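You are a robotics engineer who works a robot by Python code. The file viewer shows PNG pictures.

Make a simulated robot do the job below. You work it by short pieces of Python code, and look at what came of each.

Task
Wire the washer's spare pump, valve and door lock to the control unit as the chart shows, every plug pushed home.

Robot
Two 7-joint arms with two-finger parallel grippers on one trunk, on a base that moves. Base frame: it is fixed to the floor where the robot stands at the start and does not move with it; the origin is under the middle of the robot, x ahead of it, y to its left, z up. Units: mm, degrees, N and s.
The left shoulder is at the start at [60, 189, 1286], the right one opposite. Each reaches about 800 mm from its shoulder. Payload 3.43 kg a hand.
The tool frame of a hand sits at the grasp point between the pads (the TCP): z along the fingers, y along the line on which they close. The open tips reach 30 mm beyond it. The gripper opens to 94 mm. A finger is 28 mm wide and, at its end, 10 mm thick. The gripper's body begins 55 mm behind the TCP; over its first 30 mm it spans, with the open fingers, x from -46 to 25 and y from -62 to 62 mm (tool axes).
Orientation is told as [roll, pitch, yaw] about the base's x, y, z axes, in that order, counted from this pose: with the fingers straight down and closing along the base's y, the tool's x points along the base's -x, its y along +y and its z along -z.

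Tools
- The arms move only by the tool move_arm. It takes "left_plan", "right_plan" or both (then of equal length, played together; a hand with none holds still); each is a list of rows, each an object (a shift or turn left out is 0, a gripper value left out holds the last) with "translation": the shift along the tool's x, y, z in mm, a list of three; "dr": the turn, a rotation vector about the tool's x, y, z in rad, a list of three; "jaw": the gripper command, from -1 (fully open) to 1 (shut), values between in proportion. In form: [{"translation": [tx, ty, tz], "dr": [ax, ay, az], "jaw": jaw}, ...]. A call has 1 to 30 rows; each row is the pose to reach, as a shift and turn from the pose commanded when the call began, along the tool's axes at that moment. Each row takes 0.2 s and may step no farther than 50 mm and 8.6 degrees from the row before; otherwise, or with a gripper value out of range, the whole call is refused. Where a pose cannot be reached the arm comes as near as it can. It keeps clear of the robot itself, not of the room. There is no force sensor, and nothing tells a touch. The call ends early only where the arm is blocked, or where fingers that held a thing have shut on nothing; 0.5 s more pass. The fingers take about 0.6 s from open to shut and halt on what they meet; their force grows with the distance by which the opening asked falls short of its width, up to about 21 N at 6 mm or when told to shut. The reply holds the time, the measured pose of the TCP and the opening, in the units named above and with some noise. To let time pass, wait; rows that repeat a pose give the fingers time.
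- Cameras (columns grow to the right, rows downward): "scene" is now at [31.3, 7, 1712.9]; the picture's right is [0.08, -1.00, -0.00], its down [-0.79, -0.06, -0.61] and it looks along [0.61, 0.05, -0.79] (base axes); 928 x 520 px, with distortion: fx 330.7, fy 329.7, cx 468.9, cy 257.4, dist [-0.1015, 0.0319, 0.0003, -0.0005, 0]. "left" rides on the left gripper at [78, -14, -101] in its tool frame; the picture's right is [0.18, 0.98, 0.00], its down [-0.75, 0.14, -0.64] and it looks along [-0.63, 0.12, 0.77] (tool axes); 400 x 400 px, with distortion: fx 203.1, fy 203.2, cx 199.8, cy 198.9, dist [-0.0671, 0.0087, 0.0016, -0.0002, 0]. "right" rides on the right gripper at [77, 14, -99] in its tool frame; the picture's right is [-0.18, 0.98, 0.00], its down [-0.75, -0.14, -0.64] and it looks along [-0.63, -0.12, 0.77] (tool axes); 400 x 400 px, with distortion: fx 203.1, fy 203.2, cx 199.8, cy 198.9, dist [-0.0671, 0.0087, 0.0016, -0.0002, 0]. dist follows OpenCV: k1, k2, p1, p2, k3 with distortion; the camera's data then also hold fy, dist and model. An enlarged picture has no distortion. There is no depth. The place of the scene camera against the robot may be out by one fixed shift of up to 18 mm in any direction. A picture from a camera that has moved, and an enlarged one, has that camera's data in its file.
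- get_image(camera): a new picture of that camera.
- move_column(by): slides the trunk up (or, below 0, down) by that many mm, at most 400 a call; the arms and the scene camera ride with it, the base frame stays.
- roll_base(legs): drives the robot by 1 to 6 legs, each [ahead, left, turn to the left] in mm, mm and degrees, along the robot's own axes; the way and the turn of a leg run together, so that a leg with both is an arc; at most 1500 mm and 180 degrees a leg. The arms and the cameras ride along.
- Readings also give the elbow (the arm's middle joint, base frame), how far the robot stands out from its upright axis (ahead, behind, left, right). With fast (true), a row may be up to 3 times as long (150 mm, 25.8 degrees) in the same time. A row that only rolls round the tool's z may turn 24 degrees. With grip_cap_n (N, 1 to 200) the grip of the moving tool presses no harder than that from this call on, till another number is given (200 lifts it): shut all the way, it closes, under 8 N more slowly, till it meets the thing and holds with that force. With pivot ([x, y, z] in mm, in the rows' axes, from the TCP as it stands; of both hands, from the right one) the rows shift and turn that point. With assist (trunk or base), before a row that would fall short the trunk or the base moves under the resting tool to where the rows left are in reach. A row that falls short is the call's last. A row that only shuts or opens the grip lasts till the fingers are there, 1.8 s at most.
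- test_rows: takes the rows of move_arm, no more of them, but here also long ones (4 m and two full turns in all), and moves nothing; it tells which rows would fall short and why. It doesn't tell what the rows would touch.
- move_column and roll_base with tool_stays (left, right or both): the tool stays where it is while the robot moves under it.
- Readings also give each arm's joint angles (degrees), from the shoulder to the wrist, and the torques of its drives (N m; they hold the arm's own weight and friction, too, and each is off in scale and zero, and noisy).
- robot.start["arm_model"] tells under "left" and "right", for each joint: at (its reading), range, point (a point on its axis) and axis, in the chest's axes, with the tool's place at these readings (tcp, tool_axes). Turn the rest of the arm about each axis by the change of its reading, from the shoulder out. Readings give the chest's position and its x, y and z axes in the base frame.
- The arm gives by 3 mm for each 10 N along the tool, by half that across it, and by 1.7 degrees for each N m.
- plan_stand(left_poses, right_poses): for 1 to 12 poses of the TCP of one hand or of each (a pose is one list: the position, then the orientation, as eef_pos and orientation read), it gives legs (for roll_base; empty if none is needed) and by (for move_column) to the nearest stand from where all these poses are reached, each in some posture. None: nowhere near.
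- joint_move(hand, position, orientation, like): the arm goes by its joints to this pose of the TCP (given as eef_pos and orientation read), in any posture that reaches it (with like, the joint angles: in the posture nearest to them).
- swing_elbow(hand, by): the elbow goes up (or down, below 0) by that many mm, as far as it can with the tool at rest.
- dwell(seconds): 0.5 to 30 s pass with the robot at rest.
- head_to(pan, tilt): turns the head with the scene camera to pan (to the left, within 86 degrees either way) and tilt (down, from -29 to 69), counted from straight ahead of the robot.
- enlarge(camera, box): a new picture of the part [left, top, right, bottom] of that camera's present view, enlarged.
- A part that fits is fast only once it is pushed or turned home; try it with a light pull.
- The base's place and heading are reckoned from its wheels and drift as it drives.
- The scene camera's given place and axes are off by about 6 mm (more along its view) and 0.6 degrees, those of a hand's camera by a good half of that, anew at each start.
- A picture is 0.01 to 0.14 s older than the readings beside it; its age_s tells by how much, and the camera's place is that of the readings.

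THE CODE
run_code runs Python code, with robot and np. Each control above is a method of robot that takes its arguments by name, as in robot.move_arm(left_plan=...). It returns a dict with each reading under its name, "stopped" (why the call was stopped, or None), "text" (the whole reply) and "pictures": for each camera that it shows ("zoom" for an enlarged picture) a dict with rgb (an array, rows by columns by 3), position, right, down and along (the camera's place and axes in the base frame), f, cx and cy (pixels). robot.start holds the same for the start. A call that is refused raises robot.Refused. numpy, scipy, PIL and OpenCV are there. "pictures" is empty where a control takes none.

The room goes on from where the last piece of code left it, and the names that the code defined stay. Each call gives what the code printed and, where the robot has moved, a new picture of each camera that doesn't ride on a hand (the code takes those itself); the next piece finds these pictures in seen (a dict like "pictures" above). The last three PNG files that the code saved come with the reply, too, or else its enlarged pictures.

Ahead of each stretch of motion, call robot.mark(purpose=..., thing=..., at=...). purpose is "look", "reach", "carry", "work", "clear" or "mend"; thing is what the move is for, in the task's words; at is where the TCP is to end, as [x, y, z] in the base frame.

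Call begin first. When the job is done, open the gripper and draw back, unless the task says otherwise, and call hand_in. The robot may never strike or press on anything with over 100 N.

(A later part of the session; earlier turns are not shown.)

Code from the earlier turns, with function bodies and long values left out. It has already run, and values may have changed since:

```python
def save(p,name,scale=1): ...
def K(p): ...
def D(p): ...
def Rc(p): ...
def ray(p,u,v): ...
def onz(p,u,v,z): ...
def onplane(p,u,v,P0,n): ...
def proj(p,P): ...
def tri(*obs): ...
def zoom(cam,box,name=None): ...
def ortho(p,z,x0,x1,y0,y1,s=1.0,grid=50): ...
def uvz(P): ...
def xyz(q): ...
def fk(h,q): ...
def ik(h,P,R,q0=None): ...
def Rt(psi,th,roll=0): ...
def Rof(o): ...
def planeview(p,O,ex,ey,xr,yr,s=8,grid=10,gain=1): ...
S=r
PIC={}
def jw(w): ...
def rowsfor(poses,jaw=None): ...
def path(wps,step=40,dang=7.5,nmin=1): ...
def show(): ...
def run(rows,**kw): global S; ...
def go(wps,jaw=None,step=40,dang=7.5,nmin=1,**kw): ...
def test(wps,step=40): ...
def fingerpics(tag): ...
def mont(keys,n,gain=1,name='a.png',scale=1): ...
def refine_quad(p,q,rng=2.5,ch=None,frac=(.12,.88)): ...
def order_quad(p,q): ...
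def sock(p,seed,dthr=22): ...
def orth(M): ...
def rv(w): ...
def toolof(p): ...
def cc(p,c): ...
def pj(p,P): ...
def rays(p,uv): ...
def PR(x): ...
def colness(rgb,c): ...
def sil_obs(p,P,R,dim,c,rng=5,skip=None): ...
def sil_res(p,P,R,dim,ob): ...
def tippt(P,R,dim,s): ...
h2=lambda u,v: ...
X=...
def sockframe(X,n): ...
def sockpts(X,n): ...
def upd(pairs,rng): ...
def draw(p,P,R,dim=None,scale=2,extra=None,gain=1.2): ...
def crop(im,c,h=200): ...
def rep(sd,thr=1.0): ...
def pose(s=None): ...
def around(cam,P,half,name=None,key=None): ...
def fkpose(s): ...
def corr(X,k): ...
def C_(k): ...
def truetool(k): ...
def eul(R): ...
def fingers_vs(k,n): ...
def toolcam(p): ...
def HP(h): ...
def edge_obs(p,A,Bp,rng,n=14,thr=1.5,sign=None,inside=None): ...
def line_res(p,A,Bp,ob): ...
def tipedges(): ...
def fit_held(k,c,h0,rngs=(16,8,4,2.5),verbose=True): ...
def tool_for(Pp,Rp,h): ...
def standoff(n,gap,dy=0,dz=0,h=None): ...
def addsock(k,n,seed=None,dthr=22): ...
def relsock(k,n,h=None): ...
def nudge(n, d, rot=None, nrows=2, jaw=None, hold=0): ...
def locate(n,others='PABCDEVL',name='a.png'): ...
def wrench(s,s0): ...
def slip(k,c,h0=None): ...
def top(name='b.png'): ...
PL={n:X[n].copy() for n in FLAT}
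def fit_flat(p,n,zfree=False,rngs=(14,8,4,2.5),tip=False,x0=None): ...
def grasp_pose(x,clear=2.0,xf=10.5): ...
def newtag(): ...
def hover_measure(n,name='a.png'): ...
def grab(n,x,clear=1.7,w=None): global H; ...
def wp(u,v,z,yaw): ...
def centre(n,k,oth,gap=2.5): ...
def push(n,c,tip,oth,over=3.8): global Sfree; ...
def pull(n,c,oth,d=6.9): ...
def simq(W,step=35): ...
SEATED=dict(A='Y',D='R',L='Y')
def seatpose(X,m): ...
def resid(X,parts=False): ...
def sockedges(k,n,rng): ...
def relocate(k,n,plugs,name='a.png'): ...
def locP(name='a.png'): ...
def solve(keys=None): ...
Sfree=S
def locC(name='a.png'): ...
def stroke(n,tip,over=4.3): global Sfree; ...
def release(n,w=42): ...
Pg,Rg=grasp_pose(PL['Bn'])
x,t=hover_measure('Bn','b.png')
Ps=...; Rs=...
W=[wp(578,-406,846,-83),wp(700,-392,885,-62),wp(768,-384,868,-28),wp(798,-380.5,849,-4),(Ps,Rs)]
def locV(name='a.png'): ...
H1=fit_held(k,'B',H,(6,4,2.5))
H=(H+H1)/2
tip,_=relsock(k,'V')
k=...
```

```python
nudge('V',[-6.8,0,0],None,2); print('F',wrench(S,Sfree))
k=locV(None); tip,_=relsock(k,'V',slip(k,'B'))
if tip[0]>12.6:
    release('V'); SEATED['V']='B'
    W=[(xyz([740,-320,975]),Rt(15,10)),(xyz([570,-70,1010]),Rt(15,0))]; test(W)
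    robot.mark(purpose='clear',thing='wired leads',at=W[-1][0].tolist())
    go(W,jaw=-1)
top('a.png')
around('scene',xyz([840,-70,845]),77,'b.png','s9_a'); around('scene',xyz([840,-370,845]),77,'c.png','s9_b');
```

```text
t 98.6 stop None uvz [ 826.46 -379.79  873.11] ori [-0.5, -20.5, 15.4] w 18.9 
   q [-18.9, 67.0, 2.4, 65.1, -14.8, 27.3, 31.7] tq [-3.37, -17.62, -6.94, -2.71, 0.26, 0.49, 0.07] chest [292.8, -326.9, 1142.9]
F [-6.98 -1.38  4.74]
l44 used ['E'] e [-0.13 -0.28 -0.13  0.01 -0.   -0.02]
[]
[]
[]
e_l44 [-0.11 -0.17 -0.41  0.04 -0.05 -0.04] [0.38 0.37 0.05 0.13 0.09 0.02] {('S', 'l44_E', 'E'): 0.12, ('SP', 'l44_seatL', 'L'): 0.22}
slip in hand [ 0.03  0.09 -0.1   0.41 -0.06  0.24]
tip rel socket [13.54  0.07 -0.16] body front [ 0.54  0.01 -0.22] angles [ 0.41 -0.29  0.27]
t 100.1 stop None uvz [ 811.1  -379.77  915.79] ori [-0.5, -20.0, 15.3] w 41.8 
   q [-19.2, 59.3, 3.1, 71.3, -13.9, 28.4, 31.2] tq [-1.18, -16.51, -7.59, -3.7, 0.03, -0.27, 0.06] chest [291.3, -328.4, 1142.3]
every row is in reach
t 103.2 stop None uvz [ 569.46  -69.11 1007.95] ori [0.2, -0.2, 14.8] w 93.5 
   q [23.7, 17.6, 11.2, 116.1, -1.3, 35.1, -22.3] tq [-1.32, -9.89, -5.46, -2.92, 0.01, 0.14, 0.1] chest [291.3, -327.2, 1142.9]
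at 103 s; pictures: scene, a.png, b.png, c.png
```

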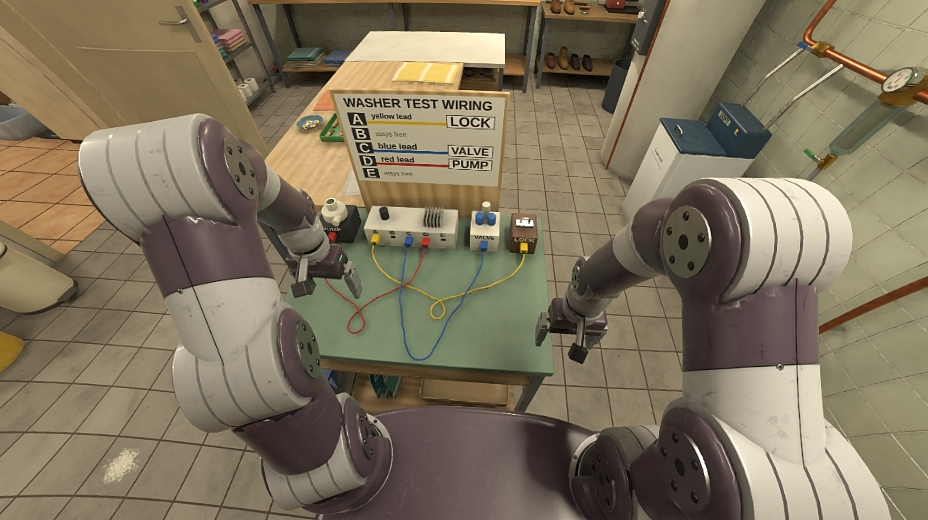

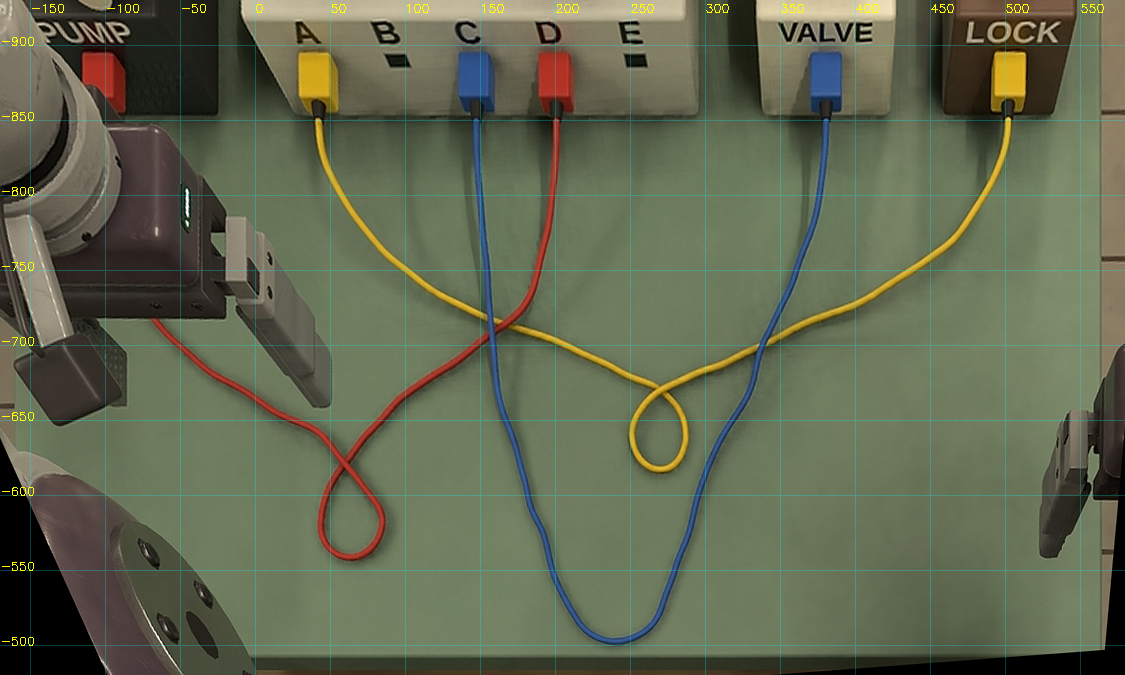

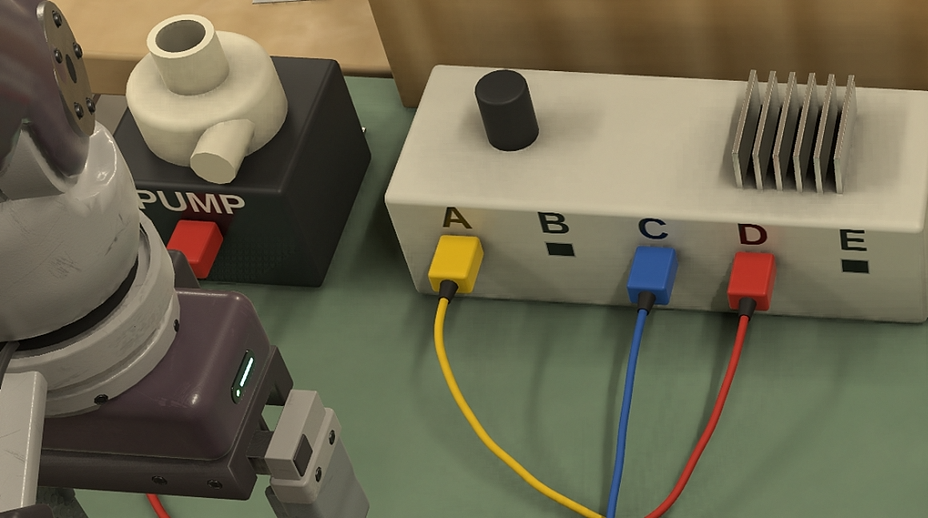

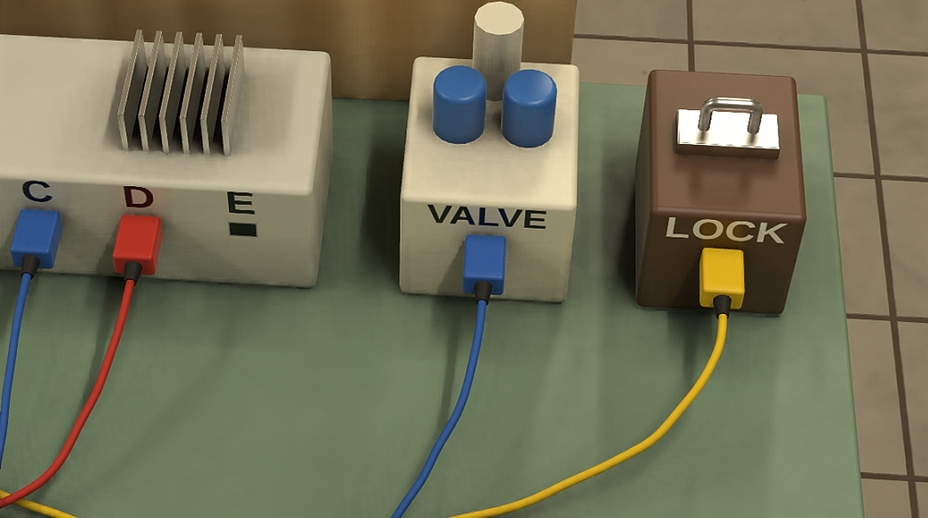

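Request:
hand_in()

```text
Handed in.
```

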